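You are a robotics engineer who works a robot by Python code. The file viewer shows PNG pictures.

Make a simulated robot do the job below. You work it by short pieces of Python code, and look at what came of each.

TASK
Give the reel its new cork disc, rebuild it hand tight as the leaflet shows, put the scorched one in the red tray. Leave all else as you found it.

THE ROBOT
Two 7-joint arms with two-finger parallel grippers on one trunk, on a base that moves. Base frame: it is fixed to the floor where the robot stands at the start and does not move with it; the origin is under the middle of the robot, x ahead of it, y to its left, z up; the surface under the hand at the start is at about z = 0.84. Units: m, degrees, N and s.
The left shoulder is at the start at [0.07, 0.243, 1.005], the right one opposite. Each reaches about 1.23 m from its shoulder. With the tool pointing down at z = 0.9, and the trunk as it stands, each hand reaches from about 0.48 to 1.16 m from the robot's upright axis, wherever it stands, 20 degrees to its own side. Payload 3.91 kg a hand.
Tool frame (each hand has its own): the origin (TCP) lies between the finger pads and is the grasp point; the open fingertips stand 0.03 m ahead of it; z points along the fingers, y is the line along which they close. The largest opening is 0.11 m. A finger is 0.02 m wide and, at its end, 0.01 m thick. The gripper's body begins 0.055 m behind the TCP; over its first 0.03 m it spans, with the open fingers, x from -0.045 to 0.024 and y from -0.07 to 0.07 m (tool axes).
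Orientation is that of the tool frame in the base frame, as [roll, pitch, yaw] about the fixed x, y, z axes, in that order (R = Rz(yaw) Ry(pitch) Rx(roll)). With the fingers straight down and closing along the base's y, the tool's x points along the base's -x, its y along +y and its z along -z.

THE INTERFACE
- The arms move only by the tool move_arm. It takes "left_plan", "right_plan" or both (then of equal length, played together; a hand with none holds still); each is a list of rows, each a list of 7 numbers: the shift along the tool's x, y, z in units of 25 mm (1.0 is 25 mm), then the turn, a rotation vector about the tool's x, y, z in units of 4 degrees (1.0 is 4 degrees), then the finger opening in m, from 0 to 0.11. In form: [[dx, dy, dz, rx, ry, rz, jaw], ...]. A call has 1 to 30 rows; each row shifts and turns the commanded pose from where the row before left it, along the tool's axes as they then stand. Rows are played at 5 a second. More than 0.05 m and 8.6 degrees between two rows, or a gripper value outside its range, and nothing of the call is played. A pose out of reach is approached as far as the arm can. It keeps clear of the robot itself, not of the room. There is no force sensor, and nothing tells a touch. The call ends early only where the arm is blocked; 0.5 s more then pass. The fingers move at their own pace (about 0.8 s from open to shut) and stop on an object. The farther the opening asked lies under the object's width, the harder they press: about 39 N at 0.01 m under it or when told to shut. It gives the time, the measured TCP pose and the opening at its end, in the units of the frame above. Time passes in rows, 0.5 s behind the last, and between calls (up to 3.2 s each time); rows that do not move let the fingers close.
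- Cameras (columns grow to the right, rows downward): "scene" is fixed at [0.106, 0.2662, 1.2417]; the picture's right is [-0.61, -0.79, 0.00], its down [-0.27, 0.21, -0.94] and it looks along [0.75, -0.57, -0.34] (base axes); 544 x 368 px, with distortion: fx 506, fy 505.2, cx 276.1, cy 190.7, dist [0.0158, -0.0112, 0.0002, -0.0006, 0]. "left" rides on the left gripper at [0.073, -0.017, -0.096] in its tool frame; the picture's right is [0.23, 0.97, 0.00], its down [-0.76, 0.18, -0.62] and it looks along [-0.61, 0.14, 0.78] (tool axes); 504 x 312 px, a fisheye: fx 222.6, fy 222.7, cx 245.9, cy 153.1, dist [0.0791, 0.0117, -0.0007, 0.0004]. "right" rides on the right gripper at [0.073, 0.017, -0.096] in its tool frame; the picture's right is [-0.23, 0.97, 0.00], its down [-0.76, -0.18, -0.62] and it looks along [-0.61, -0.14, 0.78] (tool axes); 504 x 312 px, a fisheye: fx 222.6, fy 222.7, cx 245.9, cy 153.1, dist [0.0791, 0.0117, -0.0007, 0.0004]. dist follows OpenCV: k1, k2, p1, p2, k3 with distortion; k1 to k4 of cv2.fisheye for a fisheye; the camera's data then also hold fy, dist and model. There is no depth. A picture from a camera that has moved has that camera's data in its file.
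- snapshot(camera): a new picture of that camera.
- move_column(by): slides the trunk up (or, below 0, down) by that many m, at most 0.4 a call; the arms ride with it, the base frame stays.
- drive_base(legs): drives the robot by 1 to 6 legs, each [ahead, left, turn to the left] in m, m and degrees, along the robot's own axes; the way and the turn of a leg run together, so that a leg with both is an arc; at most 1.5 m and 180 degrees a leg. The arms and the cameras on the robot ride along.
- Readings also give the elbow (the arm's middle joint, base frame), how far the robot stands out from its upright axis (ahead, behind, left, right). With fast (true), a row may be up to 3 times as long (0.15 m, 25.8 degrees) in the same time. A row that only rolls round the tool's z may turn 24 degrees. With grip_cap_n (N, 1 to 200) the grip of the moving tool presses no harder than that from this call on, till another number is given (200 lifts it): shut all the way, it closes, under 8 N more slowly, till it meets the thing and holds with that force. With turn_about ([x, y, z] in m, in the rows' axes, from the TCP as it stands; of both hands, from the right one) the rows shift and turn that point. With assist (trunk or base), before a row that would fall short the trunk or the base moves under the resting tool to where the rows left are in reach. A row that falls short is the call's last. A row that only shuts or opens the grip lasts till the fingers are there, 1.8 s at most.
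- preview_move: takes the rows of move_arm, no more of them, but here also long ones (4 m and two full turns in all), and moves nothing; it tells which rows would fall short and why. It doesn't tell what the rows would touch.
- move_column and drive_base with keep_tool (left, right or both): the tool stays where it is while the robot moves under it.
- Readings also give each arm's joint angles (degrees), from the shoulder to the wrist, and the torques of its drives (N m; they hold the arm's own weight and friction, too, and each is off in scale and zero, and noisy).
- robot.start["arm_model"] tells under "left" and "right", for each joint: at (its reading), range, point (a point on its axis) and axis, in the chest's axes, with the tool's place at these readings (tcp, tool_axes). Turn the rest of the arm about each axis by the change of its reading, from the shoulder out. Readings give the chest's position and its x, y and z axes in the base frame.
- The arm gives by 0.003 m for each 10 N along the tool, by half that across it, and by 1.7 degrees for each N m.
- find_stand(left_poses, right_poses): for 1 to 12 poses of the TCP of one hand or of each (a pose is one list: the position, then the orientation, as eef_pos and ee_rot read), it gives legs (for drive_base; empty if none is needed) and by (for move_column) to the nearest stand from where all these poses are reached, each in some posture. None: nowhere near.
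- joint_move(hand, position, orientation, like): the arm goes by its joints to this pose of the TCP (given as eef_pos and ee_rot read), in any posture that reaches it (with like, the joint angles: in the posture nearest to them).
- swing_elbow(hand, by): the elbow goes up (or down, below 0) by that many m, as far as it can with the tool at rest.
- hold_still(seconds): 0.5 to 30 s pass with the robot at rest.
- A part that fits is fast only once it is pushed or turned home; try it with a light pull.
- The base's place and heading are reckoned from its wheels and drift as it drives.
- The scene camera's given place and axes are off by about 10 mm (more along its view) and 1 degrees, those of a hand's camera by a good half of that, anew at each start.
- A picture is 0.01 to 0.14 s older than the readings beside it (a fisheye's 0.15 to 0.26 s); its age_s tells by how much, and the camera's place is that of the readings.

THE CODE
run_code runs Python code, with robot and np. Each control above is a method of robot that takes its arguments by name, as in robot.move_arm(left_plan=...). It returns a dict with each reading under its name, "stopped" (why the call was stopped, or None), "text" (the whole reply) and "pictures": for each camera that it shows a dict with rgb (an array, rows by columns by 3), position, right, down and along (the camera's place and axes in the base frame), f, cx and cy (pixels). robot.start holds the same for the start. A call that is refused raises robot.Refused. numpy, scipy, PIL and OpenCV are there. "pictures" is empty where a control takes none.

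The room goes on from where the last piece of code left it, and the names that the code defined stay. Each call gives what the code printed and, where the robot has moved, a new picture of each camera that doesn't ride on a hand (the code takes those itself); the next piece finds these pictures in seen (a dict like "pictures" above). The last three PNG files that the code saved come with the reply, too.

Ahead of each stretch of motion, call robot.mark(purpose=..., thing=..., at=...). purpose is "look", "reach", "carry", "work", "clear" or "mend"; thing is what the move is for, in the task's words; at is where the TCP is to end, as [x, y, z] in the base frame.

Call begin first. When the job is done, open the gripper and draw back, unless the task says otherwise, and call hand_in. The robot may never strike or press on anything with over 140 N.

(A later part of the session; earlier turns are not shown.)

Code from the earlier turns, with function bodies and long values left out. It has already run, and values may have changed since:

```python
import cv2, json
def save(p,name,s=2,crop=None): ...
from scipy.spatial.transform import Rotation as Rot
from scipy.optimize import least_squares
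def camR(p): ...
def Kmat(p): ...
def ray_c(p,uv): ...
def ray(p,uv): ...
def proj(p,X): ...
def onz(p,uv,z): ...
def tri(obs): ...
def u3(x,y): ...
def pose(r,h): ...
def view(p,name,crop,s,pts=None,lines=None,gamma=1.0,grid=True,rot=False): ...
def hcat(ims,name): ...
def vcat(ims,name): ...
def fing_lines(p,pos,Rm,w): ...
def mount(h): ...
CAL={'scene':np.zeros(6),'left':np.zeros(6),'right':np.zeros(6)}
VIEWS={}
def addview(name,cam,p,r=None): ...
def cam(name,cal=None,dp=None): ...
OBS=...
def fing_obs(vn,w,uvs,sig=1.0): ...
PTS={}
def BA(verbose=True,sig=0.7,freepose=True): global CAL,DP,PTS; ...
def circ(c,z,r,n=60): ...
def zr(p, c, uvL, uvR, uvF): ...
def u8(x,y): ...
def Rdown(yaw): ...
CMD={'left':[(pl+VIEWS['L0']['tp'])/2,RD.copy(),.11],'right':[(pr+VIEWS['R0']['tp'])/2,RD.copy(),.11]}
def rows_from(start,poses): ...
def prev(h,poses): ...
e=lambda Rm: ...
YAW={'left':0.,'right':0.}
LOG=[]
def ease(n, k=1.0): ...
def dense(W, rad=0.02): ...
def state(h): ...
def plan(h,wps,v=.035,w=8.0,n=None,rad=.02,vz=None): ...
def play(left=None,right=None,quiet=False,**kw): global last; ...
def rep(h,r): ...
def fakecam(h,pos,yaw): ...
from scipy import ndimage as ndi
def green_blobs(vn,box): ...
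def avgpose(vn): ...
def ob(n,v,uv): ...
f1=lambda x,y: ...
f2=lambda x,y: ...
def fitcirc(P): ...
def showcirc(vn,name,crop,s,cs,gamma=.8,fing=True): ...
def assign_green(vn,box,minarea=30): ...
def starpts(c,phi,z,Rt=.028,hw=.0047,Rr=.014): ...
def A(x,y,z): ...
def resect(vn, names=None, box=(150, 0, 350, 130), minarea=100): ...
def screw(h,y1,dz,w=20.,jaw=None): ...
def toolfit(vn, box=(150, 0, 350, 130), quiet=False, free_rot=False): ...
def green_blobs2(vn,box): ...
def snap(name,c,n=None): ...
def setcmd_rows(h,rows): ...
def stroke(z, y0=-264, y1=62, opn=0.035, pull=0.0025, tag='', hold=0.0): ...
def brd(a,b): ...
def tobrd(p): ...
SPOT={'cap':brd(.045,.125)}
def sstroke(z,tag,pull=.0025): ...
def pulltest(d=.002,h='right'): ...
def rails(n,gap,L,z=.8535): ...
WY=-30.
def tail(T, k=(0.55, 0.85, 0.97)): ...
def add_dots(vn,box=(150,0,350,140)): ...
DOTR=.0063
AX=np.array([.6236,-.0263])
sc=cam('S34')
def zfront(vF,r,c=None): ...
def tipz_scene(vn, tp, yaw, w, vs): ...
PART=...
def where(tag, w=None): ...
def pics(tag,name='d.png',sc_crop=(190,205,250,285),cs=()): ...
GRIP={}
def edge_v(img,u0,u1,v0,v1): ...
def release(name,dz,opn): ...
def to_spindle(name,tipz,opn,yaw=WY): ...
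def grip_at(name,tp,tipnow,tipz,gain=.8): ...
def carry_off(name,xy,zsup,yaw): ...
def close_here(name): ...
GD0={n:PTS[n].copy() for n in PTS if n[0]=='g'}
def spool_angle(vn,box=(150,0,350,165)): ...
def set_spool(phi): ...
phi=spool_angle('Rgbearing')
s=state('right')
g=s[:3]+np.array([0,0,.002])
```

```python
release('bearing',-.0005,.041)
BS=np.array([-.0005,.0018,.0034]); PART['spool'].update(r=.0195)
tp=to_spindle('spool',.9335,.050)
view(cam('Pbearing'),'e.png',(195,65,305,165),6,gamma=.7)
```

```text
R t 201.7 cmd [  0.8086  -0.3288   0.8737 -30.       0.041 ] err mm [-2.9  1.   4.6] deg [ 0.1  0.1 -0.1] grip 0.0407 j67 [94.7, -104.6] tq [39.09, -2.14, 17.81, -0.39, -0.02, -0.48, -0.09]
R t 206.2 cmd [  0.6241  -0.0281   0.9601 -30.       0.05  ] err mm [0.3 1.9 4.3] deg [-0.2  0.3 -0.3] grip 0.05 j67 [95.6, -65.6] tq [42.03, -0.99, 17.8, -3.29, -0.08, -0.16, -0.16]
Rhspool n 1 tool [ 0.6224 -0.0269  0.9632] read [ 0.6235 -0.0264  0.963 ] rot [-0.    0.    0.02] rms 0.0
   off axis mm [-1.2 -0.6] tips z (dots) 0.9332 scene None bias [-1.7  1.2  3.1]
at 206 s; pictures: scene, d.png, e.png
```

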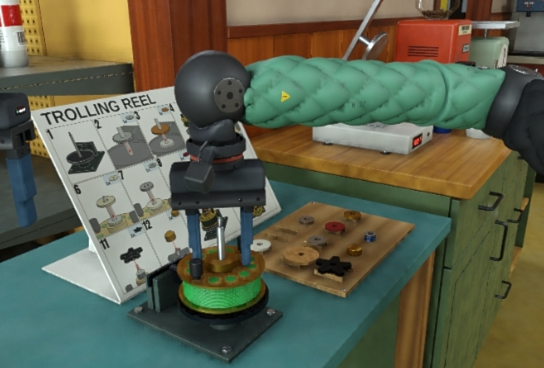

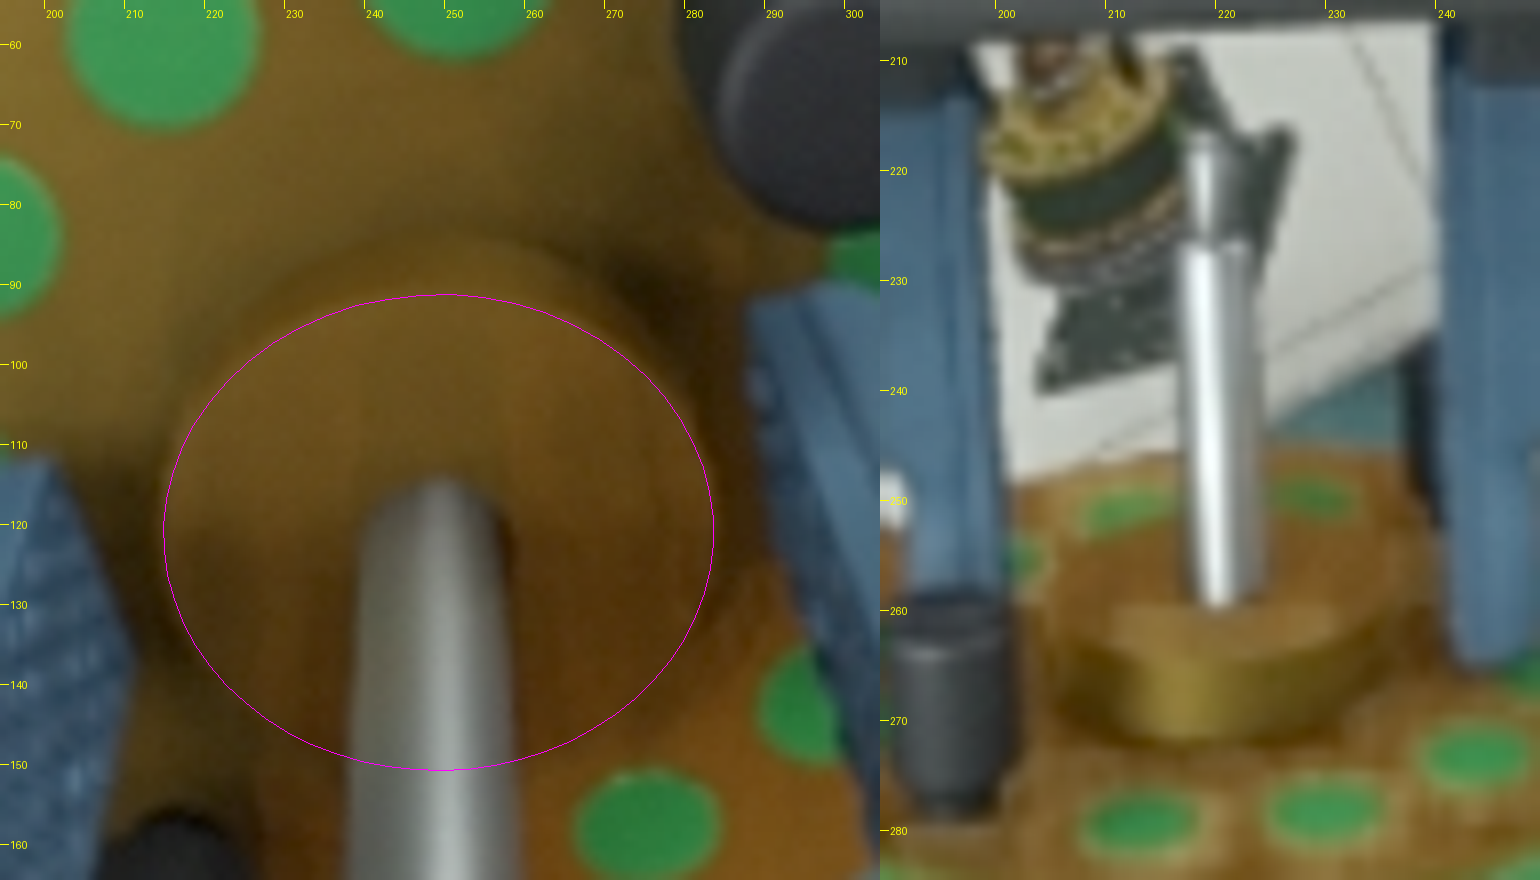

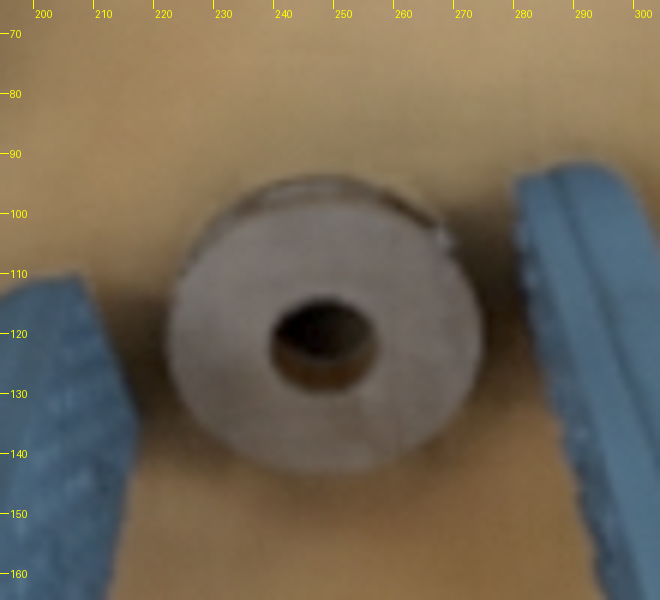

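```python
s=state('right'); g=s[:3]+np.array([.0002,.0002,-.0013])
r=play(right=[(*g,WY,.050),(*g,WY,0.)],grip_cap_n=200)
snap('Rgspool','right',1); snap('Sgspool','scene'); GRIP['spool']=(state('right'),VIEWS['Rgspool']['tp'].copy())
assert abs(last['right_grip_width']-.0372)<.003
robot.mark(purpose='carry',thing='spool, lifted off the spindle and held aside',at=[.66,-.42,1.0])
r=play(right=tail(plan('right',[(g[0],g[1],g[2]+.04,WY,0.)],v=.010)))
snap('R50','right',1); snap('S50','scene'); snap('L50','left',1)
hcat([view(cam('Rgspool'),None,(160,20,340,200),4,gamma=.7),view(cam('R50'),None,(160,20,340,200),4,gamma=.7)],'d.png')
hcat([view(cam('S50'),None,(165,205,280,335),7,gamma=.6),view(cam('L50'),None,(20,55,150,185),7,gamma=.7)],'e.png')
```

```text
R t 207.3 cmd [  0.6243  -0.0279   0.9588 -30.       0.    ] err mm [-1.6  1.   2.8] deg [-0.2  0.4 -0.3] grip 0.0367 j67 [95.7, -65.6] tq [41.37, 0.4, 17.55, -3.59, -0.1, -0.2, -0.09]
R t 209.2 cmd [  0.6243  -0.0279   0.9988 -30.       0.    ] err mm [0.1 2.5 3.8] deg [-0.2  0.2 -0.3] grip 0.0367 j67 [97.5, -65.8] tq [42.84, -1.4, 18.81, -3.83, -0.03, -0.05, 0.06]
at 209 s; pictures: scene, d.png, e.png
```

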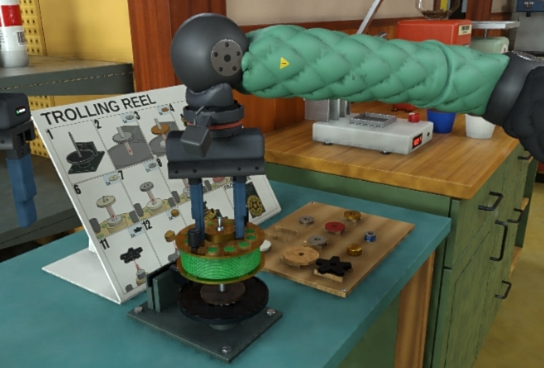

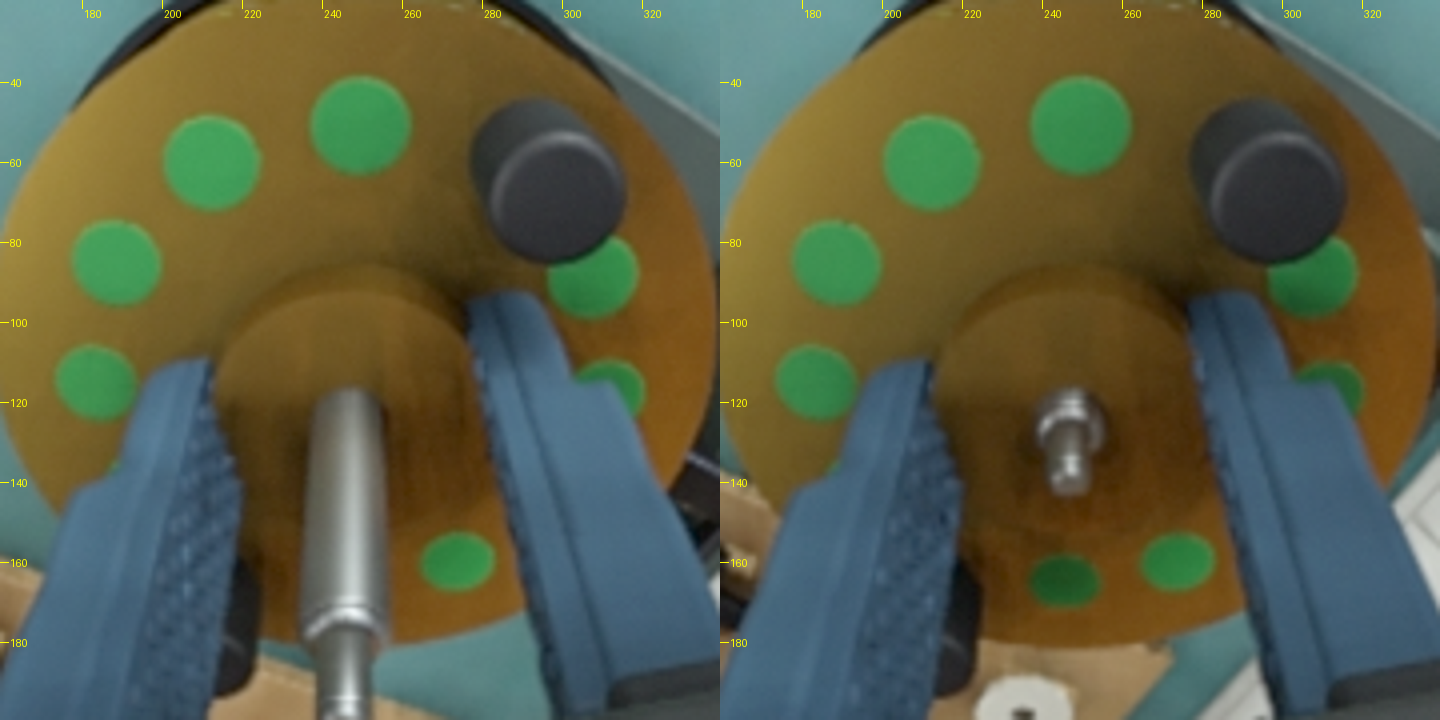

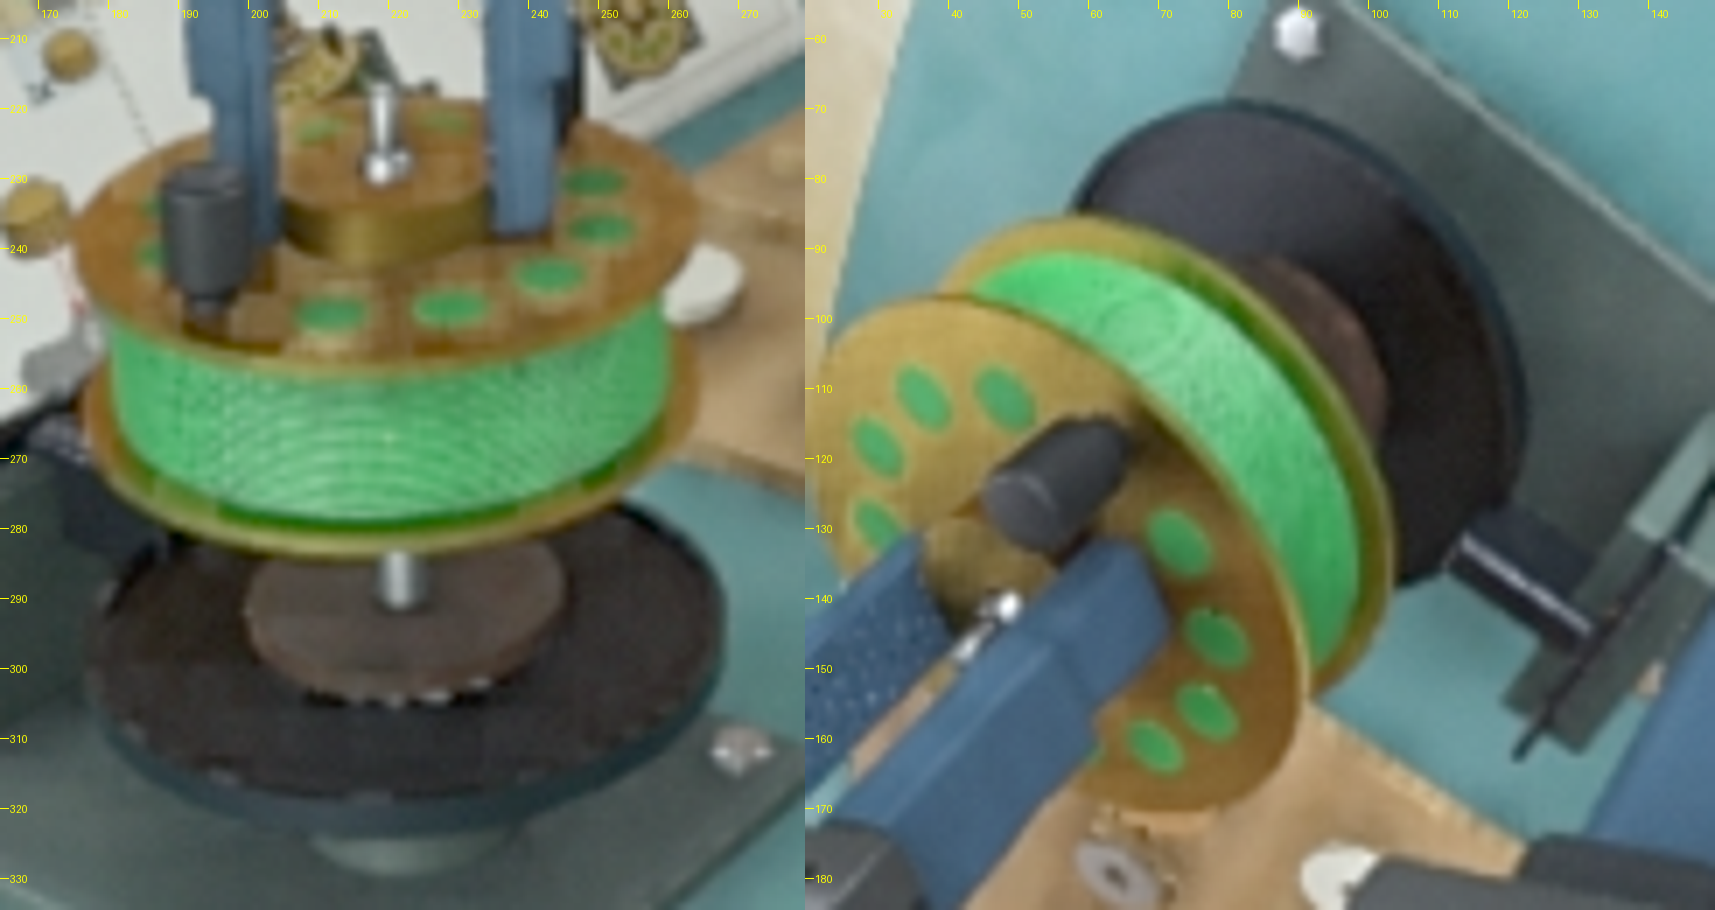

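```python
GOFF=np.array([-.004,0,.027]); TH=28.
def RL(yaw,tilt): return Rdown(yaw)@Rot.from_euler('y',tilt,degrees=True).as_matrix()
def lpose(q): R_=RL(q[3],q[5]); return (np.array(q[:3])-R_@GOFF,R_,min(.11,max(0,q[4])))
LS=np.r_[CMD['left'][0]+CMD['left'][1]@GOFF,YAW['left'],CMD['left'][2],0.]
LY=19-180.
print(LS)
cork=PTS['cork']; 
tray=onz(cam('L0'),[u3(1255,50),u3(1446,75),u3(1405,245),u3(1235,240)],0.868); print('tray',tray,tray.mean(0))
X,e_=tri([(cam('L0'),u3(1243,238)),(cam('L1'),u3(1053,56))]); print(X,e_)
Q=[(.66,.12,1.06,-100,.075,14),(*AX,1.03,LY,.07,TH),(*AX,.892,LY,.07,TH),(*AX,1.03,LY,.07,TH),(.62,.40,.96,LY,.07,TH),(.62,.40,.85,LY,.07,TH),(.62,.3,1.05,LY,.07,TH),(cork[0],cork[1],1.03,LY,.07,TH),(cork[0],cork[1],.856,LY,.07,TH)]
r=prev('left',[lpose(q) for q in Q[:6]])
r=prev('left',[lpose(q) for q in [Q[0],Q[1],Q[2]]])
for n,(vF,rr) in dict(cork_top=(301.5,.0295),cork_bot=(303.7,.0295),frame_top=(318.7,.059)).items(): print(n,zfront(vF,rr))
print(np.ptp(proj(sc,circ(AX,.893,.0295))[:,0]),np.ptp(proj(sc,circ(AX,.888,.059))[:,0]))
```

```text
[  0.6932   0.2075   1.033  -38.       0.075    0.    ]
tray [[0.5945 0.3084 0.868 ]
 [0.5453 0.447  0.868 ]
 [0.6448 0.488  0.868 ]
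 [0.69   0.3523 0.868 ]] [0.6187 0.3989 0.868 ]
[0.6874 0.3631 0.8612] [array([ 0. , -0.1]), array([0.1, 0.2])]
left hand would fall short: row 2, 3, 4, 5 (row 2: the arm would meet the other arm; short by 0.122 m and 49.0 degrees; another posture of the arm reaches the last pose; with assist the robot looks for a place from which the rows are in reach)
left hand would fall short: row 2, 3 (row 2: the arm would meet the other arm; short by 0.122 m and 49.0 degrees; the last pose is in reach with the trunk moved by 0.05 m; with assist the robot looks for a place from which the rows are in reach)
cork_top 0.8942683367191298
cork_bot 0.8910926369030417
frame_top 0.8891828831635818
45.570203478102 91.14823740053015
at 209 s; pictures: scene
```

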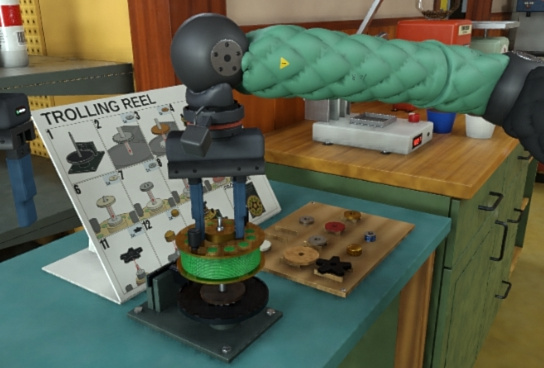

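```python
s=state('right')
r=play(right=tail(plan('right',[(s[0],s[1],1.078,WY,0.)],v=.014)))
snap('R51','right',1); snap('S51','scene'); snap('L51','left',1); SPOOLUP=state('right')
HOLD=(.70,-.46,1.0)
r=play(right=plan('right',[(.66,-.25,1.085,WY,0.),(*HOLD,WY,0.)],v=.035,rad=.1))
snap('R52','right',1); snap('S52','scene'); snap('L52','left',1)
hcat([view(cam('R51'),None,(160,20,340,200),3,gamma=.7),view(cam('R52'),None,(160,20,340,200),3,gamma=.7),view(cam('S51'),None,(165,140,280,250),6,gamma=.7)],'d.png')
Sx=np.mean([robot.snapshot(camera='scene')['pictures']['scene']['rgb'].astype(float) for _ in range(10)],0); c=cam('S52'); c['rgb']=Sx.astype(np.uint8)
Lx=np.mean([robot.snapshot(camera='left')['pictures']['left']['rgb'].astype(float) for _ in range(10)],0); c2=cam('L52'); c2['rgb']=Lx.astype(np.uint8)
hcat([view(c,None,(170,255,275,335),10,gamma=.5),view(c2,None,(45,60,135,150),9,gamma=.5)],'e.png')
print(prev('left',[lpose(q) for q in Q[:6]])['text'])
```

```text
R t 211.4 cmd [  0.6243  -0.0279   1.078  -30.       0.    ] err mm [-1.   2.2  3.9] deg [-0.2  0.3 -0.3] grip 0.0367 j67 [101.8, -67.0] tq [42.72, -2.0, 18.42, -6.14, -0.03, 0.05, -0.11]
R t 215.7 cmd [  0.7   -0.46   1.   -30.     0.  ] err mm [-1.6  1.4  3.4] deg [-0.1  0.3 -0.3] grip 0.0367 j67 [104.7, -110.5] tq [32.8, -7.22, 19.96, -2.76, 0.02, 0.01, -0.08]
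every row is in reach
every row is in reach
at 216 s; pictures: scene, d.png, e.png
```

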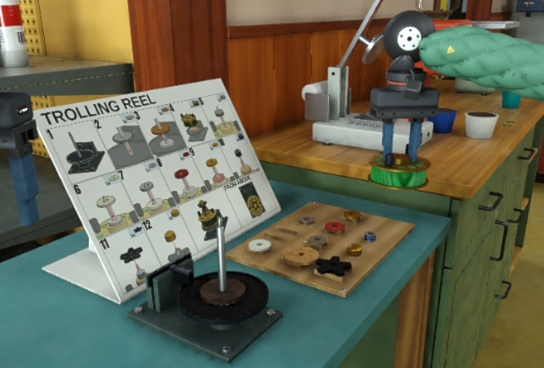

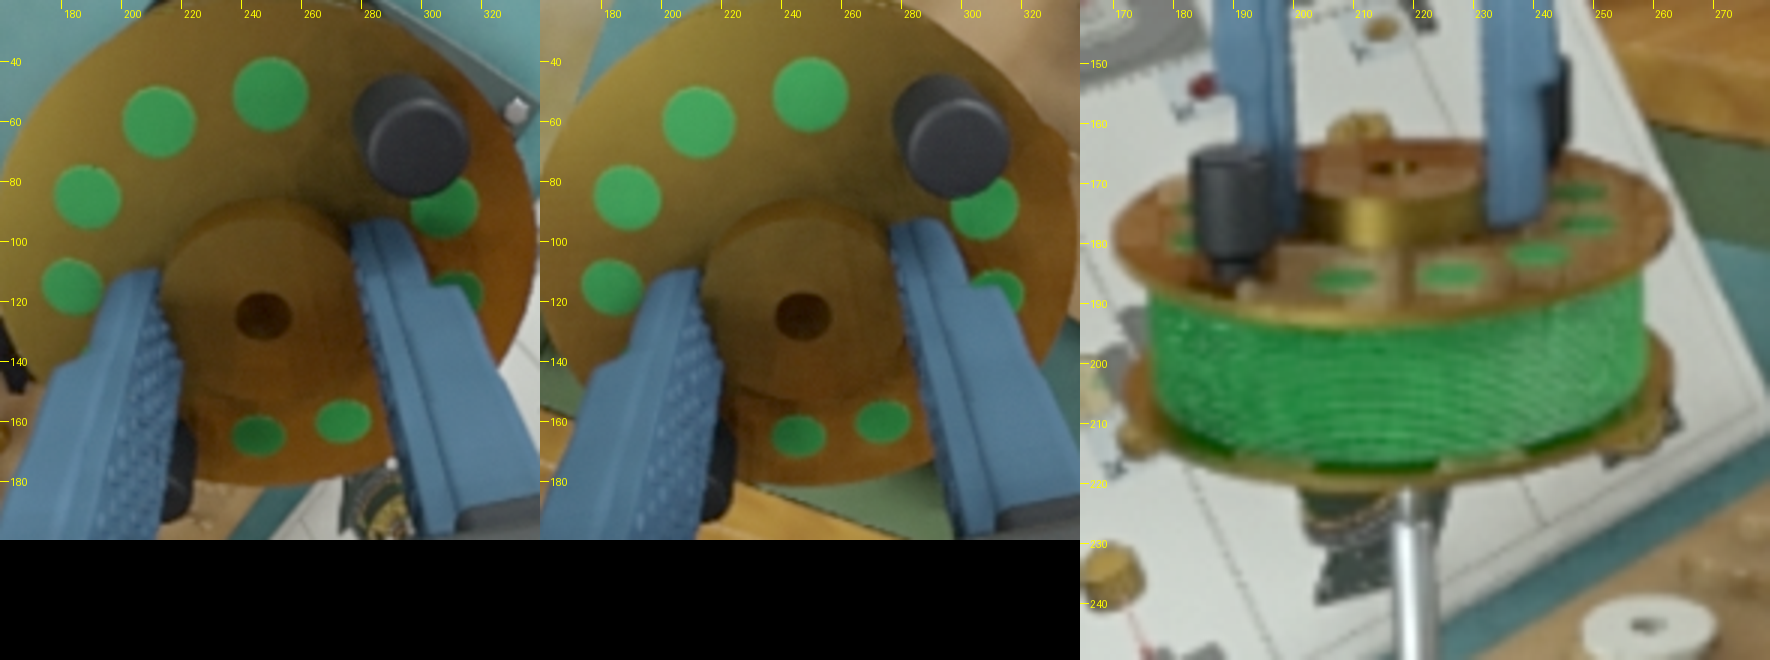

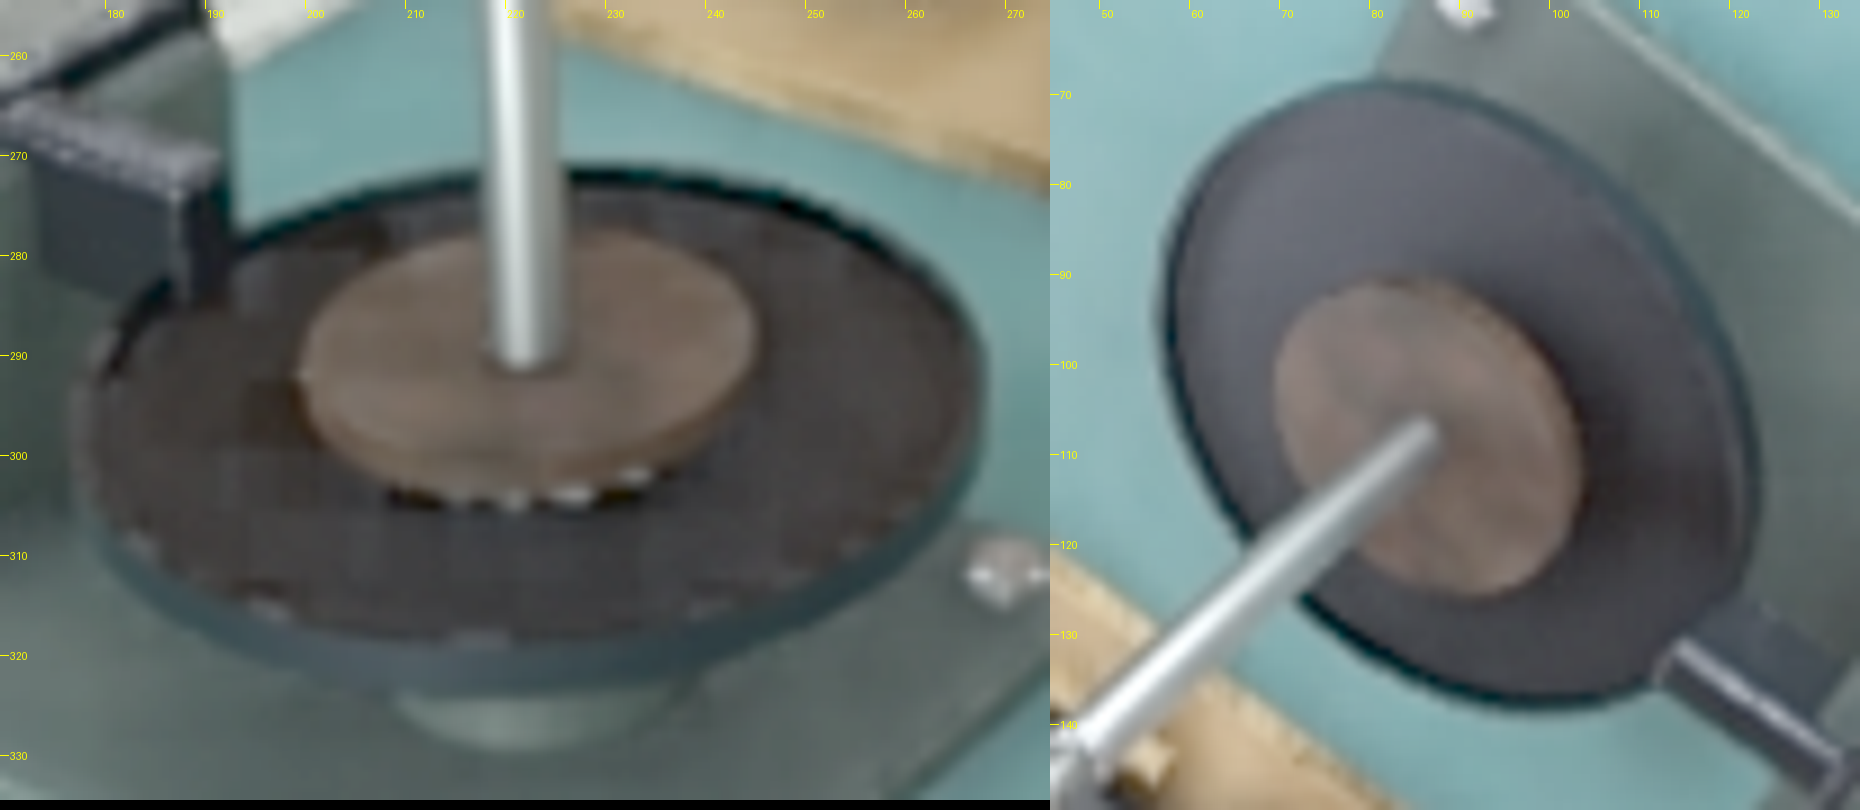

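```python
def lplan(wps,v=.035,w=7.8,rad=.02,vz=None):
    D=dense([LS]+[list(x) for x in wps],rad); dd=np.diff(D,axis=0)
    c=np.maximum.reduce([np.linalg.norm(dd[:,:3],axis=1)/v,np.hypot(dd[:,3],dd[:,5])/w,np.abs(dd[:,2])/(vz or v)])+1e-7
    s=np.r_[0,np.cumsum(c)]; n=max(2,int(np.ceil(s[-1])))
    while np.diff(np.r_[0,ease(n)]).max()*s[-1]>1.0: n+=1
    u=ease(n)*s[-1]
    return np.array([np.interp(u,s,D[:,k]) for k in range(6)]).T
def lplay(T,right=None,**kw):
    global LS,last
    T=np.array(T,float)
    if right is not None:
        right=np.array(right,float); n=max(len(T),len(right))
        T=np.r_[T,np.repeat(T[-1:],n-len(T),0)]; right=np.r_[right,np.repeat(right[-1:],n-len(right),0)]
    for i in range(0,len(T),30):
        P=[lpose(q) for q in T[i:i+30]]; args={'left_plan':rows_from(CMD['left'],P)}
        if right is not None: args['right_plan']=rows_from(CMD['right'],[(q[:3],Rdown(q[3]),q[4]) for q in right[i:i+30]])
        r=robot.move_arm(**args,**kw); last=r
        LS=T[i:i+30][-1].copy(); CMD['left']=list(P[-1]); YAW['left']=LS[3]
        if right is not None: q=right[i:i+30][-1]; CMD['right']=[q[:3].copy(),Rdown(q[3]),q[4]]; YAW['right']=q[3]; rep('right',r)
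        LOG.append({'cmd':{h:state(h) for h in CMD},'r':{k:r[k] for k in r if k not in('pictures','text')}})
        rep('left',r); p,Rm=pose(r,'left'); print('   G cmd',LS[:3],'read',(p+Rm@GOFF).round(4))
        if r['stopped']: print('STOPPED',r['text']); break
    return r
def settle(t=.5):
    global last
    last=robot.hold_still(seconds=t); return last
BL=np.array([-.0003,.0030,.0005])
robot.mark(purpose='reach',thing='scorched cork disc',at=[float(AX[0]),float(AX[1]),.92])
a=np.r_[AX,0]-BL
r=lplay(tail(lplan([(a[0]+.01,a[1]+.07,1.06,-135,.075,22),(a[0],a[1],1.035,LY,.075,TH),(a[0],a[1],.97,LY,.075,TH)],rad=[.05,.025],vz=.02)))
snap('L60','left',1); snap('S60','scene')
c=cam('L60'); view(c,'a.png',(100,0,400,220),5,gamma=.7,lines=[proj(c,circ(*q)) for q in[(AX,.8945,.0295),(AX,.9962,.002),(AX,.9835,.0045),(AX,.8892,.059)]])
view(cam('S60'),'b.png',(140,100,300,340),5,gamma=.7)
```

```text
L t 221.4 cmd [   0.6153   -0.0323    0.9957 -161.        0.075 ] err mm [0.6 1.  1.3] deg [-0.   0.1 -0.2] grip 0.0753 j67 [-90.2, -65.5] tq [44.6, 0.18, 11.38, -8.0, -0.02, -0.51, -0.11]
   G cmd [ 0.6239 -0.0293  0.97  ] read [ 0.6245 -0.0284  0.9713]
at 221 s; pictures: scene, a.png, b.png
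```

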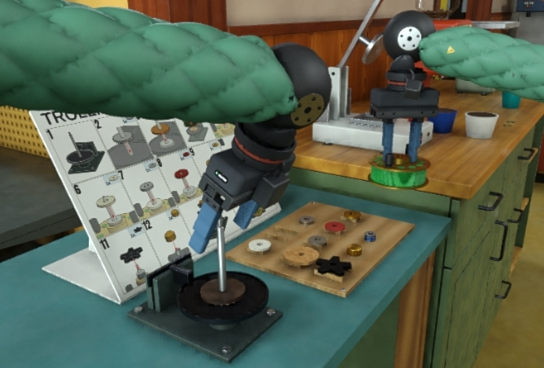

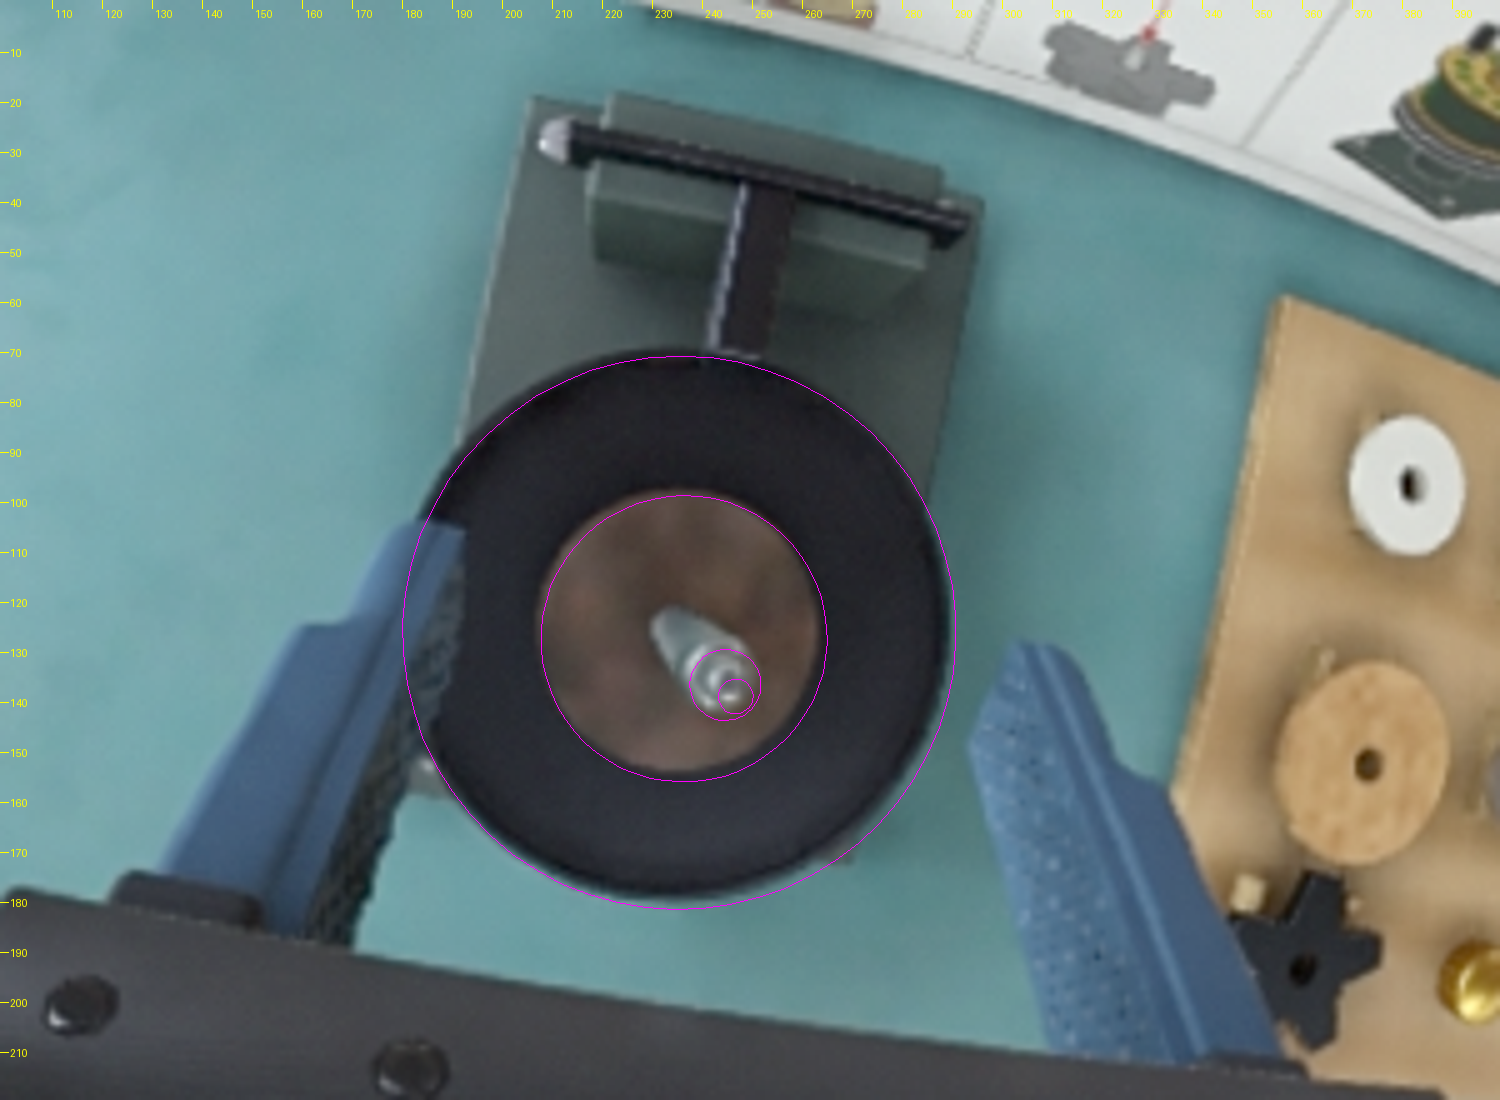

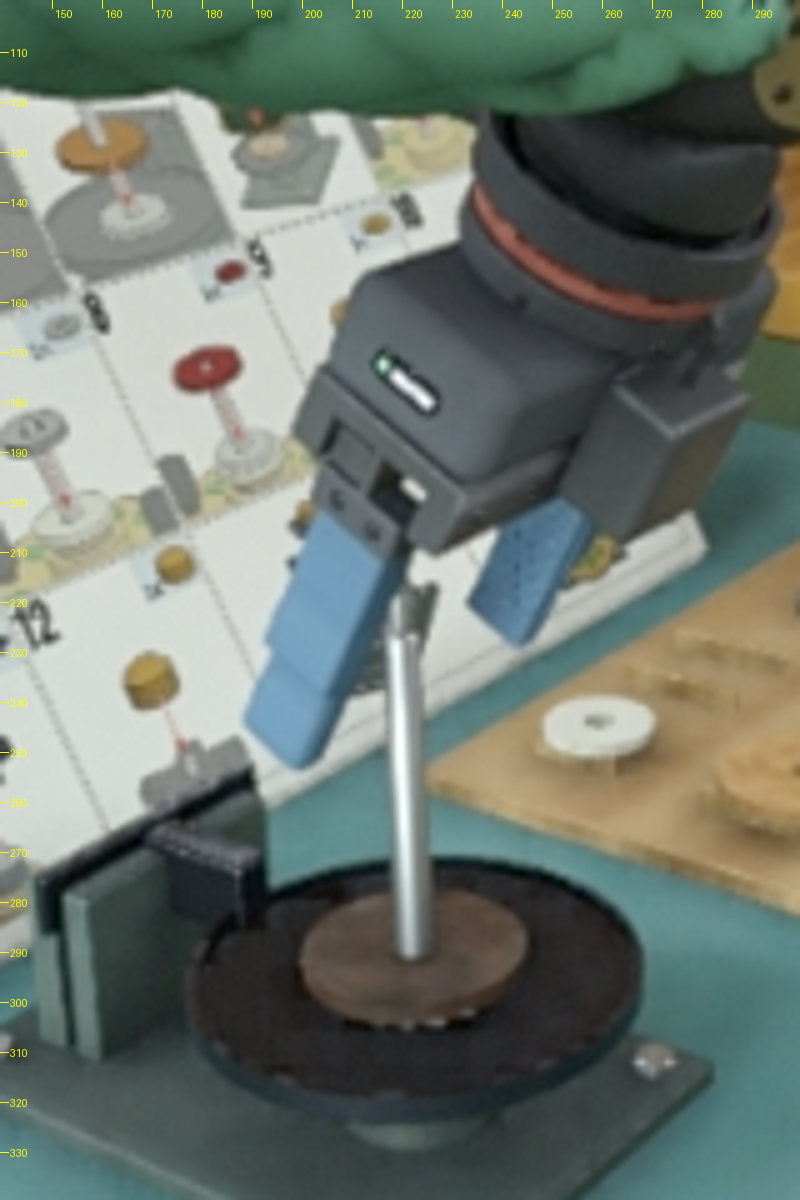

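```python
set_spool(0)
for n in('bNL','bNR','bFR','bFL'): pass
def blobc(vn,uv,rad,dark=True):
    a=VIEWS[vn]['p']['rgb'].astype(float).sum(2); u,v=int(round(uv[0])),int(round(uv[1])); W=a[v-rad:v+rad+1,u-rad:u+rad+1]
    lo,hi=W.min(),np.median(W[[0,-1]]); w=np.clip(((hi-W)/(hi-lo)-.3)/.4,0,1); yy,xx=np.mgrid[v-rad:v+rad+1,u-rad:u+rad+1]
    return np.array([(xx*w).sum(),(yy*w).sum()])/w.sum()
print(blobc('L60',(373,152),6))
def edgefit(c,cen,z,r,angs,score,half=4,fit='xy',iters=3,show=None):
    # fit a horizontal circle to the strongest falling edge of score(img), going outward
    Sg=score(c['rgb'].astype(float)); x=np.array([cen[0],cen[1],z,r],float); a=np.radians(np.asarray(angs,float))
    def pts(x): return proj(c,np.c_[x[0]+x[3]*np.cos(a),x[1]+x[3]*np.sin(a),np.full(len(a),x[2])])
    idx={'xy':[0,1],'xyr':[0,1,3],'xyz':[0,1,2]}[fit]
    for it in range(iters):
        q=pts(x); x2=x.copy(); x2[3]*=1.01; nrm=pts(x2)-q; nrm/=np.linalg.norm(nrm,axis=1)[:,None]
        t=np.arange(-half,half+.01,.1); P=q[:,None]+t[None,:,None]*nrm[:,None]
        pr_=ndi.map_coordinates(Sg,[P[...,1],P[...,0]],order=3,mode='nearest'); g=-ndi.gaussian_filter1d(pr_,6,axis=1,order=1)
        k=g[:,5:-5].argmax(1)+5; E=q+t[k][:,None]*nrm; wt=g[np.arange(len(k)),k]; wt=np.clip(wt/np.median(wt),0,1)
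        def f(y):
            xx=x.copy(); xx[idx]=y; return ((pts(xx)-E)*nrm).sum(1)*wt
        s=least_squares(f,x[idx],loss='soft_l1',f_scale=.3,x_scale=.001); x[idx]=s.x; half=max(2,half-1)
    return x,np.sqrt(np.median(s.fun**2)),E
brown=lambda a:a[...,0]-a[...,2]
c=cam('L60'); x,e_,E=edgefit(c,AX,.8945,.029,np.arange(0,360,6),brown,fit='xyr'); print('old cork in L60',x,e_); oc_L=proj(c,x[:3])[0]
c=cam('L52'); x,e_,E=edgefit(c,AX,.8945,.029,np.arange(180,360,6),brown,fit='xy'); print('old cork in L52',x,e_)
c=cam('S52'); c['rgb']=Sx.astype(np.uint8); x,e_,E=edgefit(c,AX,.8945,.029,np.r_[np.arange(-120,-45,5),np.arange(-15,60,5)],brown,fit='xyr',half=3); print('old cork in S',x,e_)
ob('cork','L60',blobc('L60',(373,152),6)); ob('boltFL','L60',(210.5,27.5)); ob('bFL','L60',(355,58))
OBS['tip']={'R34':np.array((245.6,128)),'S34':np.array((219.1,217.2)),'R22':np.array((246.5,110.3)),'R23':np.array((247.6,135)),'L60':np.array((245.2,136.0)),'L20':np.array((41.7,148.6))}
fing_obs('L60',.075,{(1,-1):(192.5,105.7),(1,1):(302.3,127.3),(-1,1):(292.7,148.5)},1.2)
BA(sig=.45,verbose=False)
for k in CAL: print(k,(CAL[k][:3]*1000).round(1),np.degrees(CAL[k][3:]).round(2))
print(PTS['tip'],PTS['cork'],DP['L60'],fitcirc([PTS[n] for n in PTS if n[0]=='g'])[0]); sc=cam('S34')
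c=cam('L60',dp=DP['L60']); print(edgefit(c,AX,.8945,.029,np.arange(0,360,6),brown,fit='xyr')[:2], 'G',VIEWS['L60']['tp']+DP['L60'][:3]+VIEWS['L60']['tR']@GOFF)
v=VIEWS['L60']; view(cam('S60'),'b.png',(175,185,275,265),12,gamma=.7,lines=fing_lines(cam('S60'),v['tp']+DP['L60'][:3],v['tR'],.075))
```

```text
[373.1393 152.5574]
old cork in L60 [ 0.6244 -0.0241  0.8945  0.0288] 0.0985920635266065
old cork in L52 [ 0.6244 -0.026   0.8945  0.029 ] 0.0972402104766634
old cork in S [ 0.6258 -0.0273  0.8945  0.0286] 0.1557138745685054
scene [15.5  0.7 -1.1] [ 0.1  -0.19  0.37]
left [ 4.3 -0.4 -6.4] [ 1.   -0.28  0.51]
right [-10.6  -2.7  10.2] [ 0.28 -0.35  0.24]
[ 0.6237 -0.0261  0.9957] [ 0.6894 -0.2146  0.8585] [-0.0003 -0.0009  0.0001 -0.0012 -0.0006 -0.0008] [ 0.6237 -0.0262  0.0388]
(array([ 0.6241, -0.0257,  0.8945,  0.029 ]), np.float64(0.10029470075288259)) G [ 0.6237 -0.0286  0.9713]
at 221 s; pictures: b.png
```

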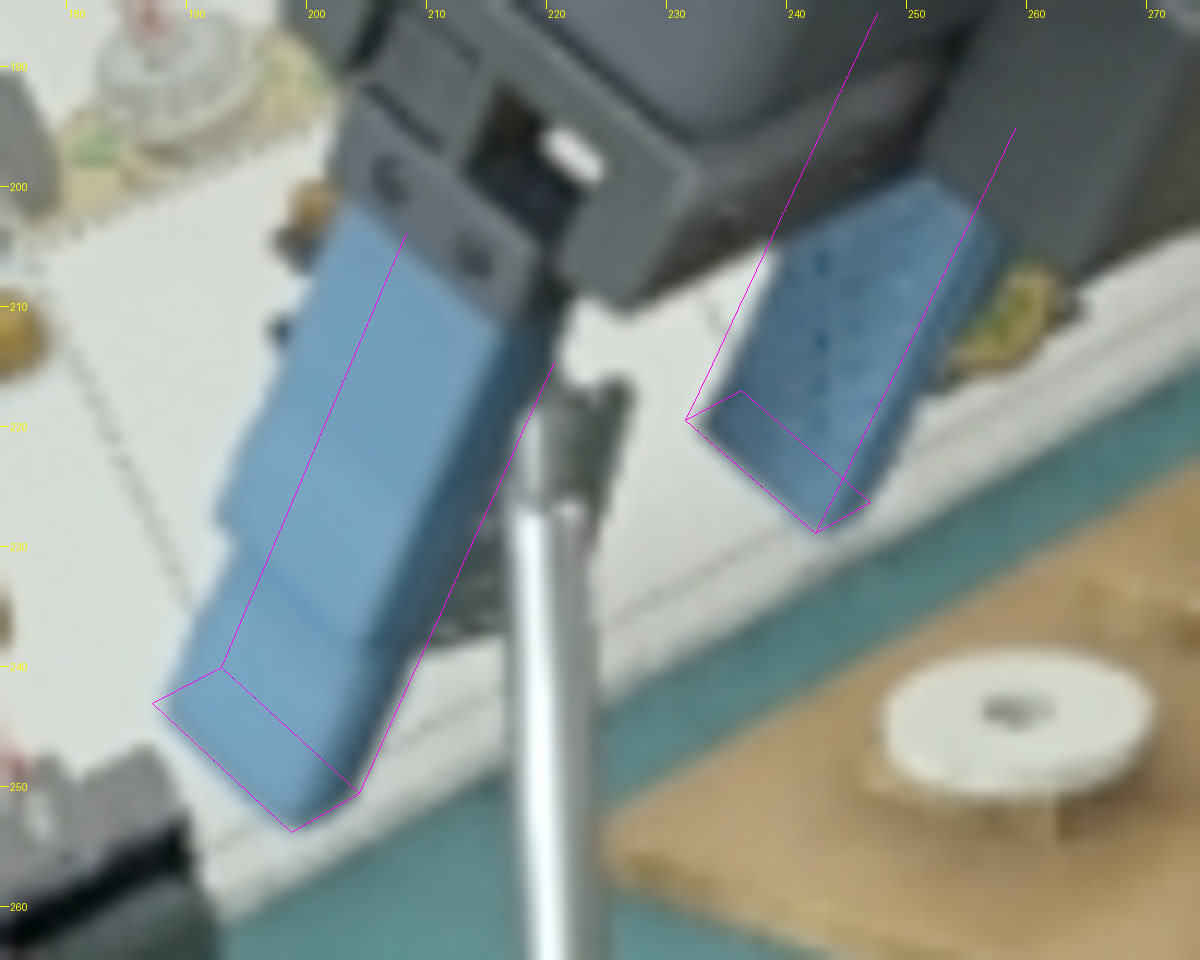

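```python
BL=np.array([-.0001,.0010,.0012]); OC=np.array([.6240,-.0260])
a=np.r_[OC,.900]-BL
r=lplay(tail(lplan([(a[0],a[1],.95,LY,.072,TH),(*a,LY,.072,TH)],vz=.012,v=.012)))
snap('L61','left',1); snap('S61','scene')
c=cam('L61'); x,e_,E=edgefit(c,OC,.8945,.029,np.arange(0,360,6),brown,fit='xyz'); print('cork as seen',x,e_)
v=VIEWS['L61']; print('cork centre relative to G',x[:3]-(v['tp']+v['tR']@GOFF))
a_=view(c,None,(160,40,340,200),5,gamma=.7,lines=[proj(c,circ(x[:2],x[2],x[3]))])
b_=view(cam('S61'),None,(170,200,280,325),8,gamma=.6,lines=fing_lines(cam('S61'),v['tp'],v['tR'],.072))
hcat([a_,b_],'a.png')
```

```text
L t 223.7 cmd [   0.6155   -0.03      0.9245 -161.        0.072 ] err mm [0.7 0.7 2. ] deg [ 0.1  0.1 -0.3] grip 0.072 j67 [-87.9, -61.7] tq [42.73, 0.55, 11.54, -7.42, -0.13, -0.67, -0.34]
   G cmd [ 0.6241 -0.027   0.8988] read [ 0.6248 -0.0263  0.9008]
cork as seen [ 0.6254 -0.026   0.8932  0.029 ] 0.15212235148348155
cork centre relative to G [ 0.0011  0.     -0.0065]
at 224 s; pictures: scene, a.png
```

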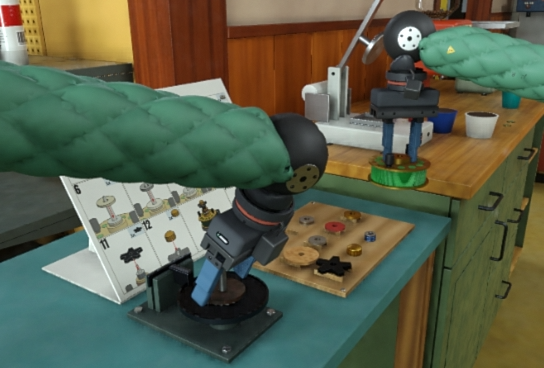

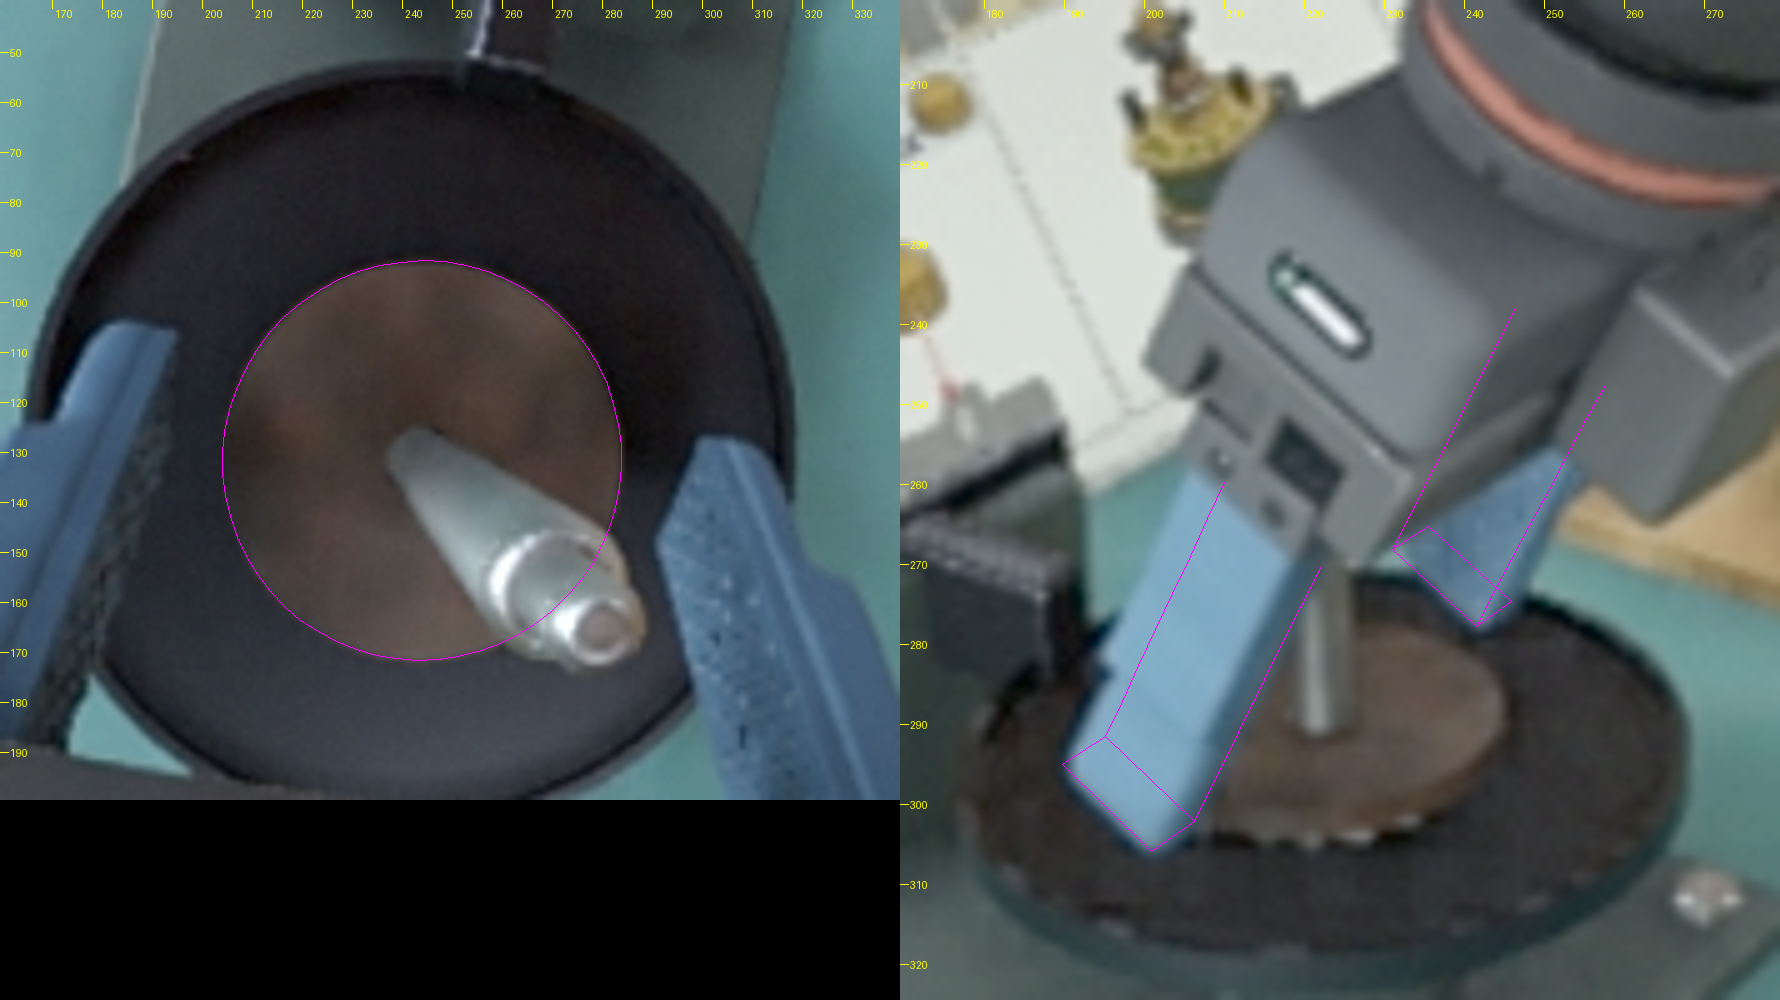

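```python
g=LS[:3]+np.array([.0006,0,-.0077]); s=LS.copy()
r=lplay([(*(s[:3]+(g-s[:3])*u),LY,.072,TH) for u in(.4,.8,1)]+[(*g,LY,0.,TH)],grip_cap_n=15)
snap('L62','left',1); snap('S62','scene'); OLDG=LS.copy()
c=cam('L62'); angs=np.r_[np.arange(-45,85,5),np.arange(135,200,5)]
x,e_,E=edgefit(c,OC,.8945,.029,angs,brown,fit='xyz'); v=VIEWS['L62']; print('cork centre relative to G',x[:3]-(v['tp']+v['tR']@GOFF),e_)
a_=view(c,None,(160,40,340,200),5,gamma=.7,lines=[proj(c,circ(x[:2],x[2],x[3]))])
b_=view(cam('S62'),None,(170,200,280,325),8,gamma=.6)
hcat([a_,b_],'a.png')
```

```text
L t 226.0 cmd [   0.6161   -0.03      0.9168 -161.        0.    ] err mm [-1.7  1.6  2.1] deg [ 0.2  0.1 -0.1] grip 0.0531 j67 [-87.8, -61.4] tq [45.03, 1.1, 11.86, -5.81, 0.15, -0.59, -0.14]
   G cmd [ 0.6247 -0.027   0.8911] read [ 0.623  -0.0254  0.8932]
cork centre relative to G [-0.     -0.0005  0.0018] 0.1487753233107254
at 226 s; pictures: scene, a.png
```

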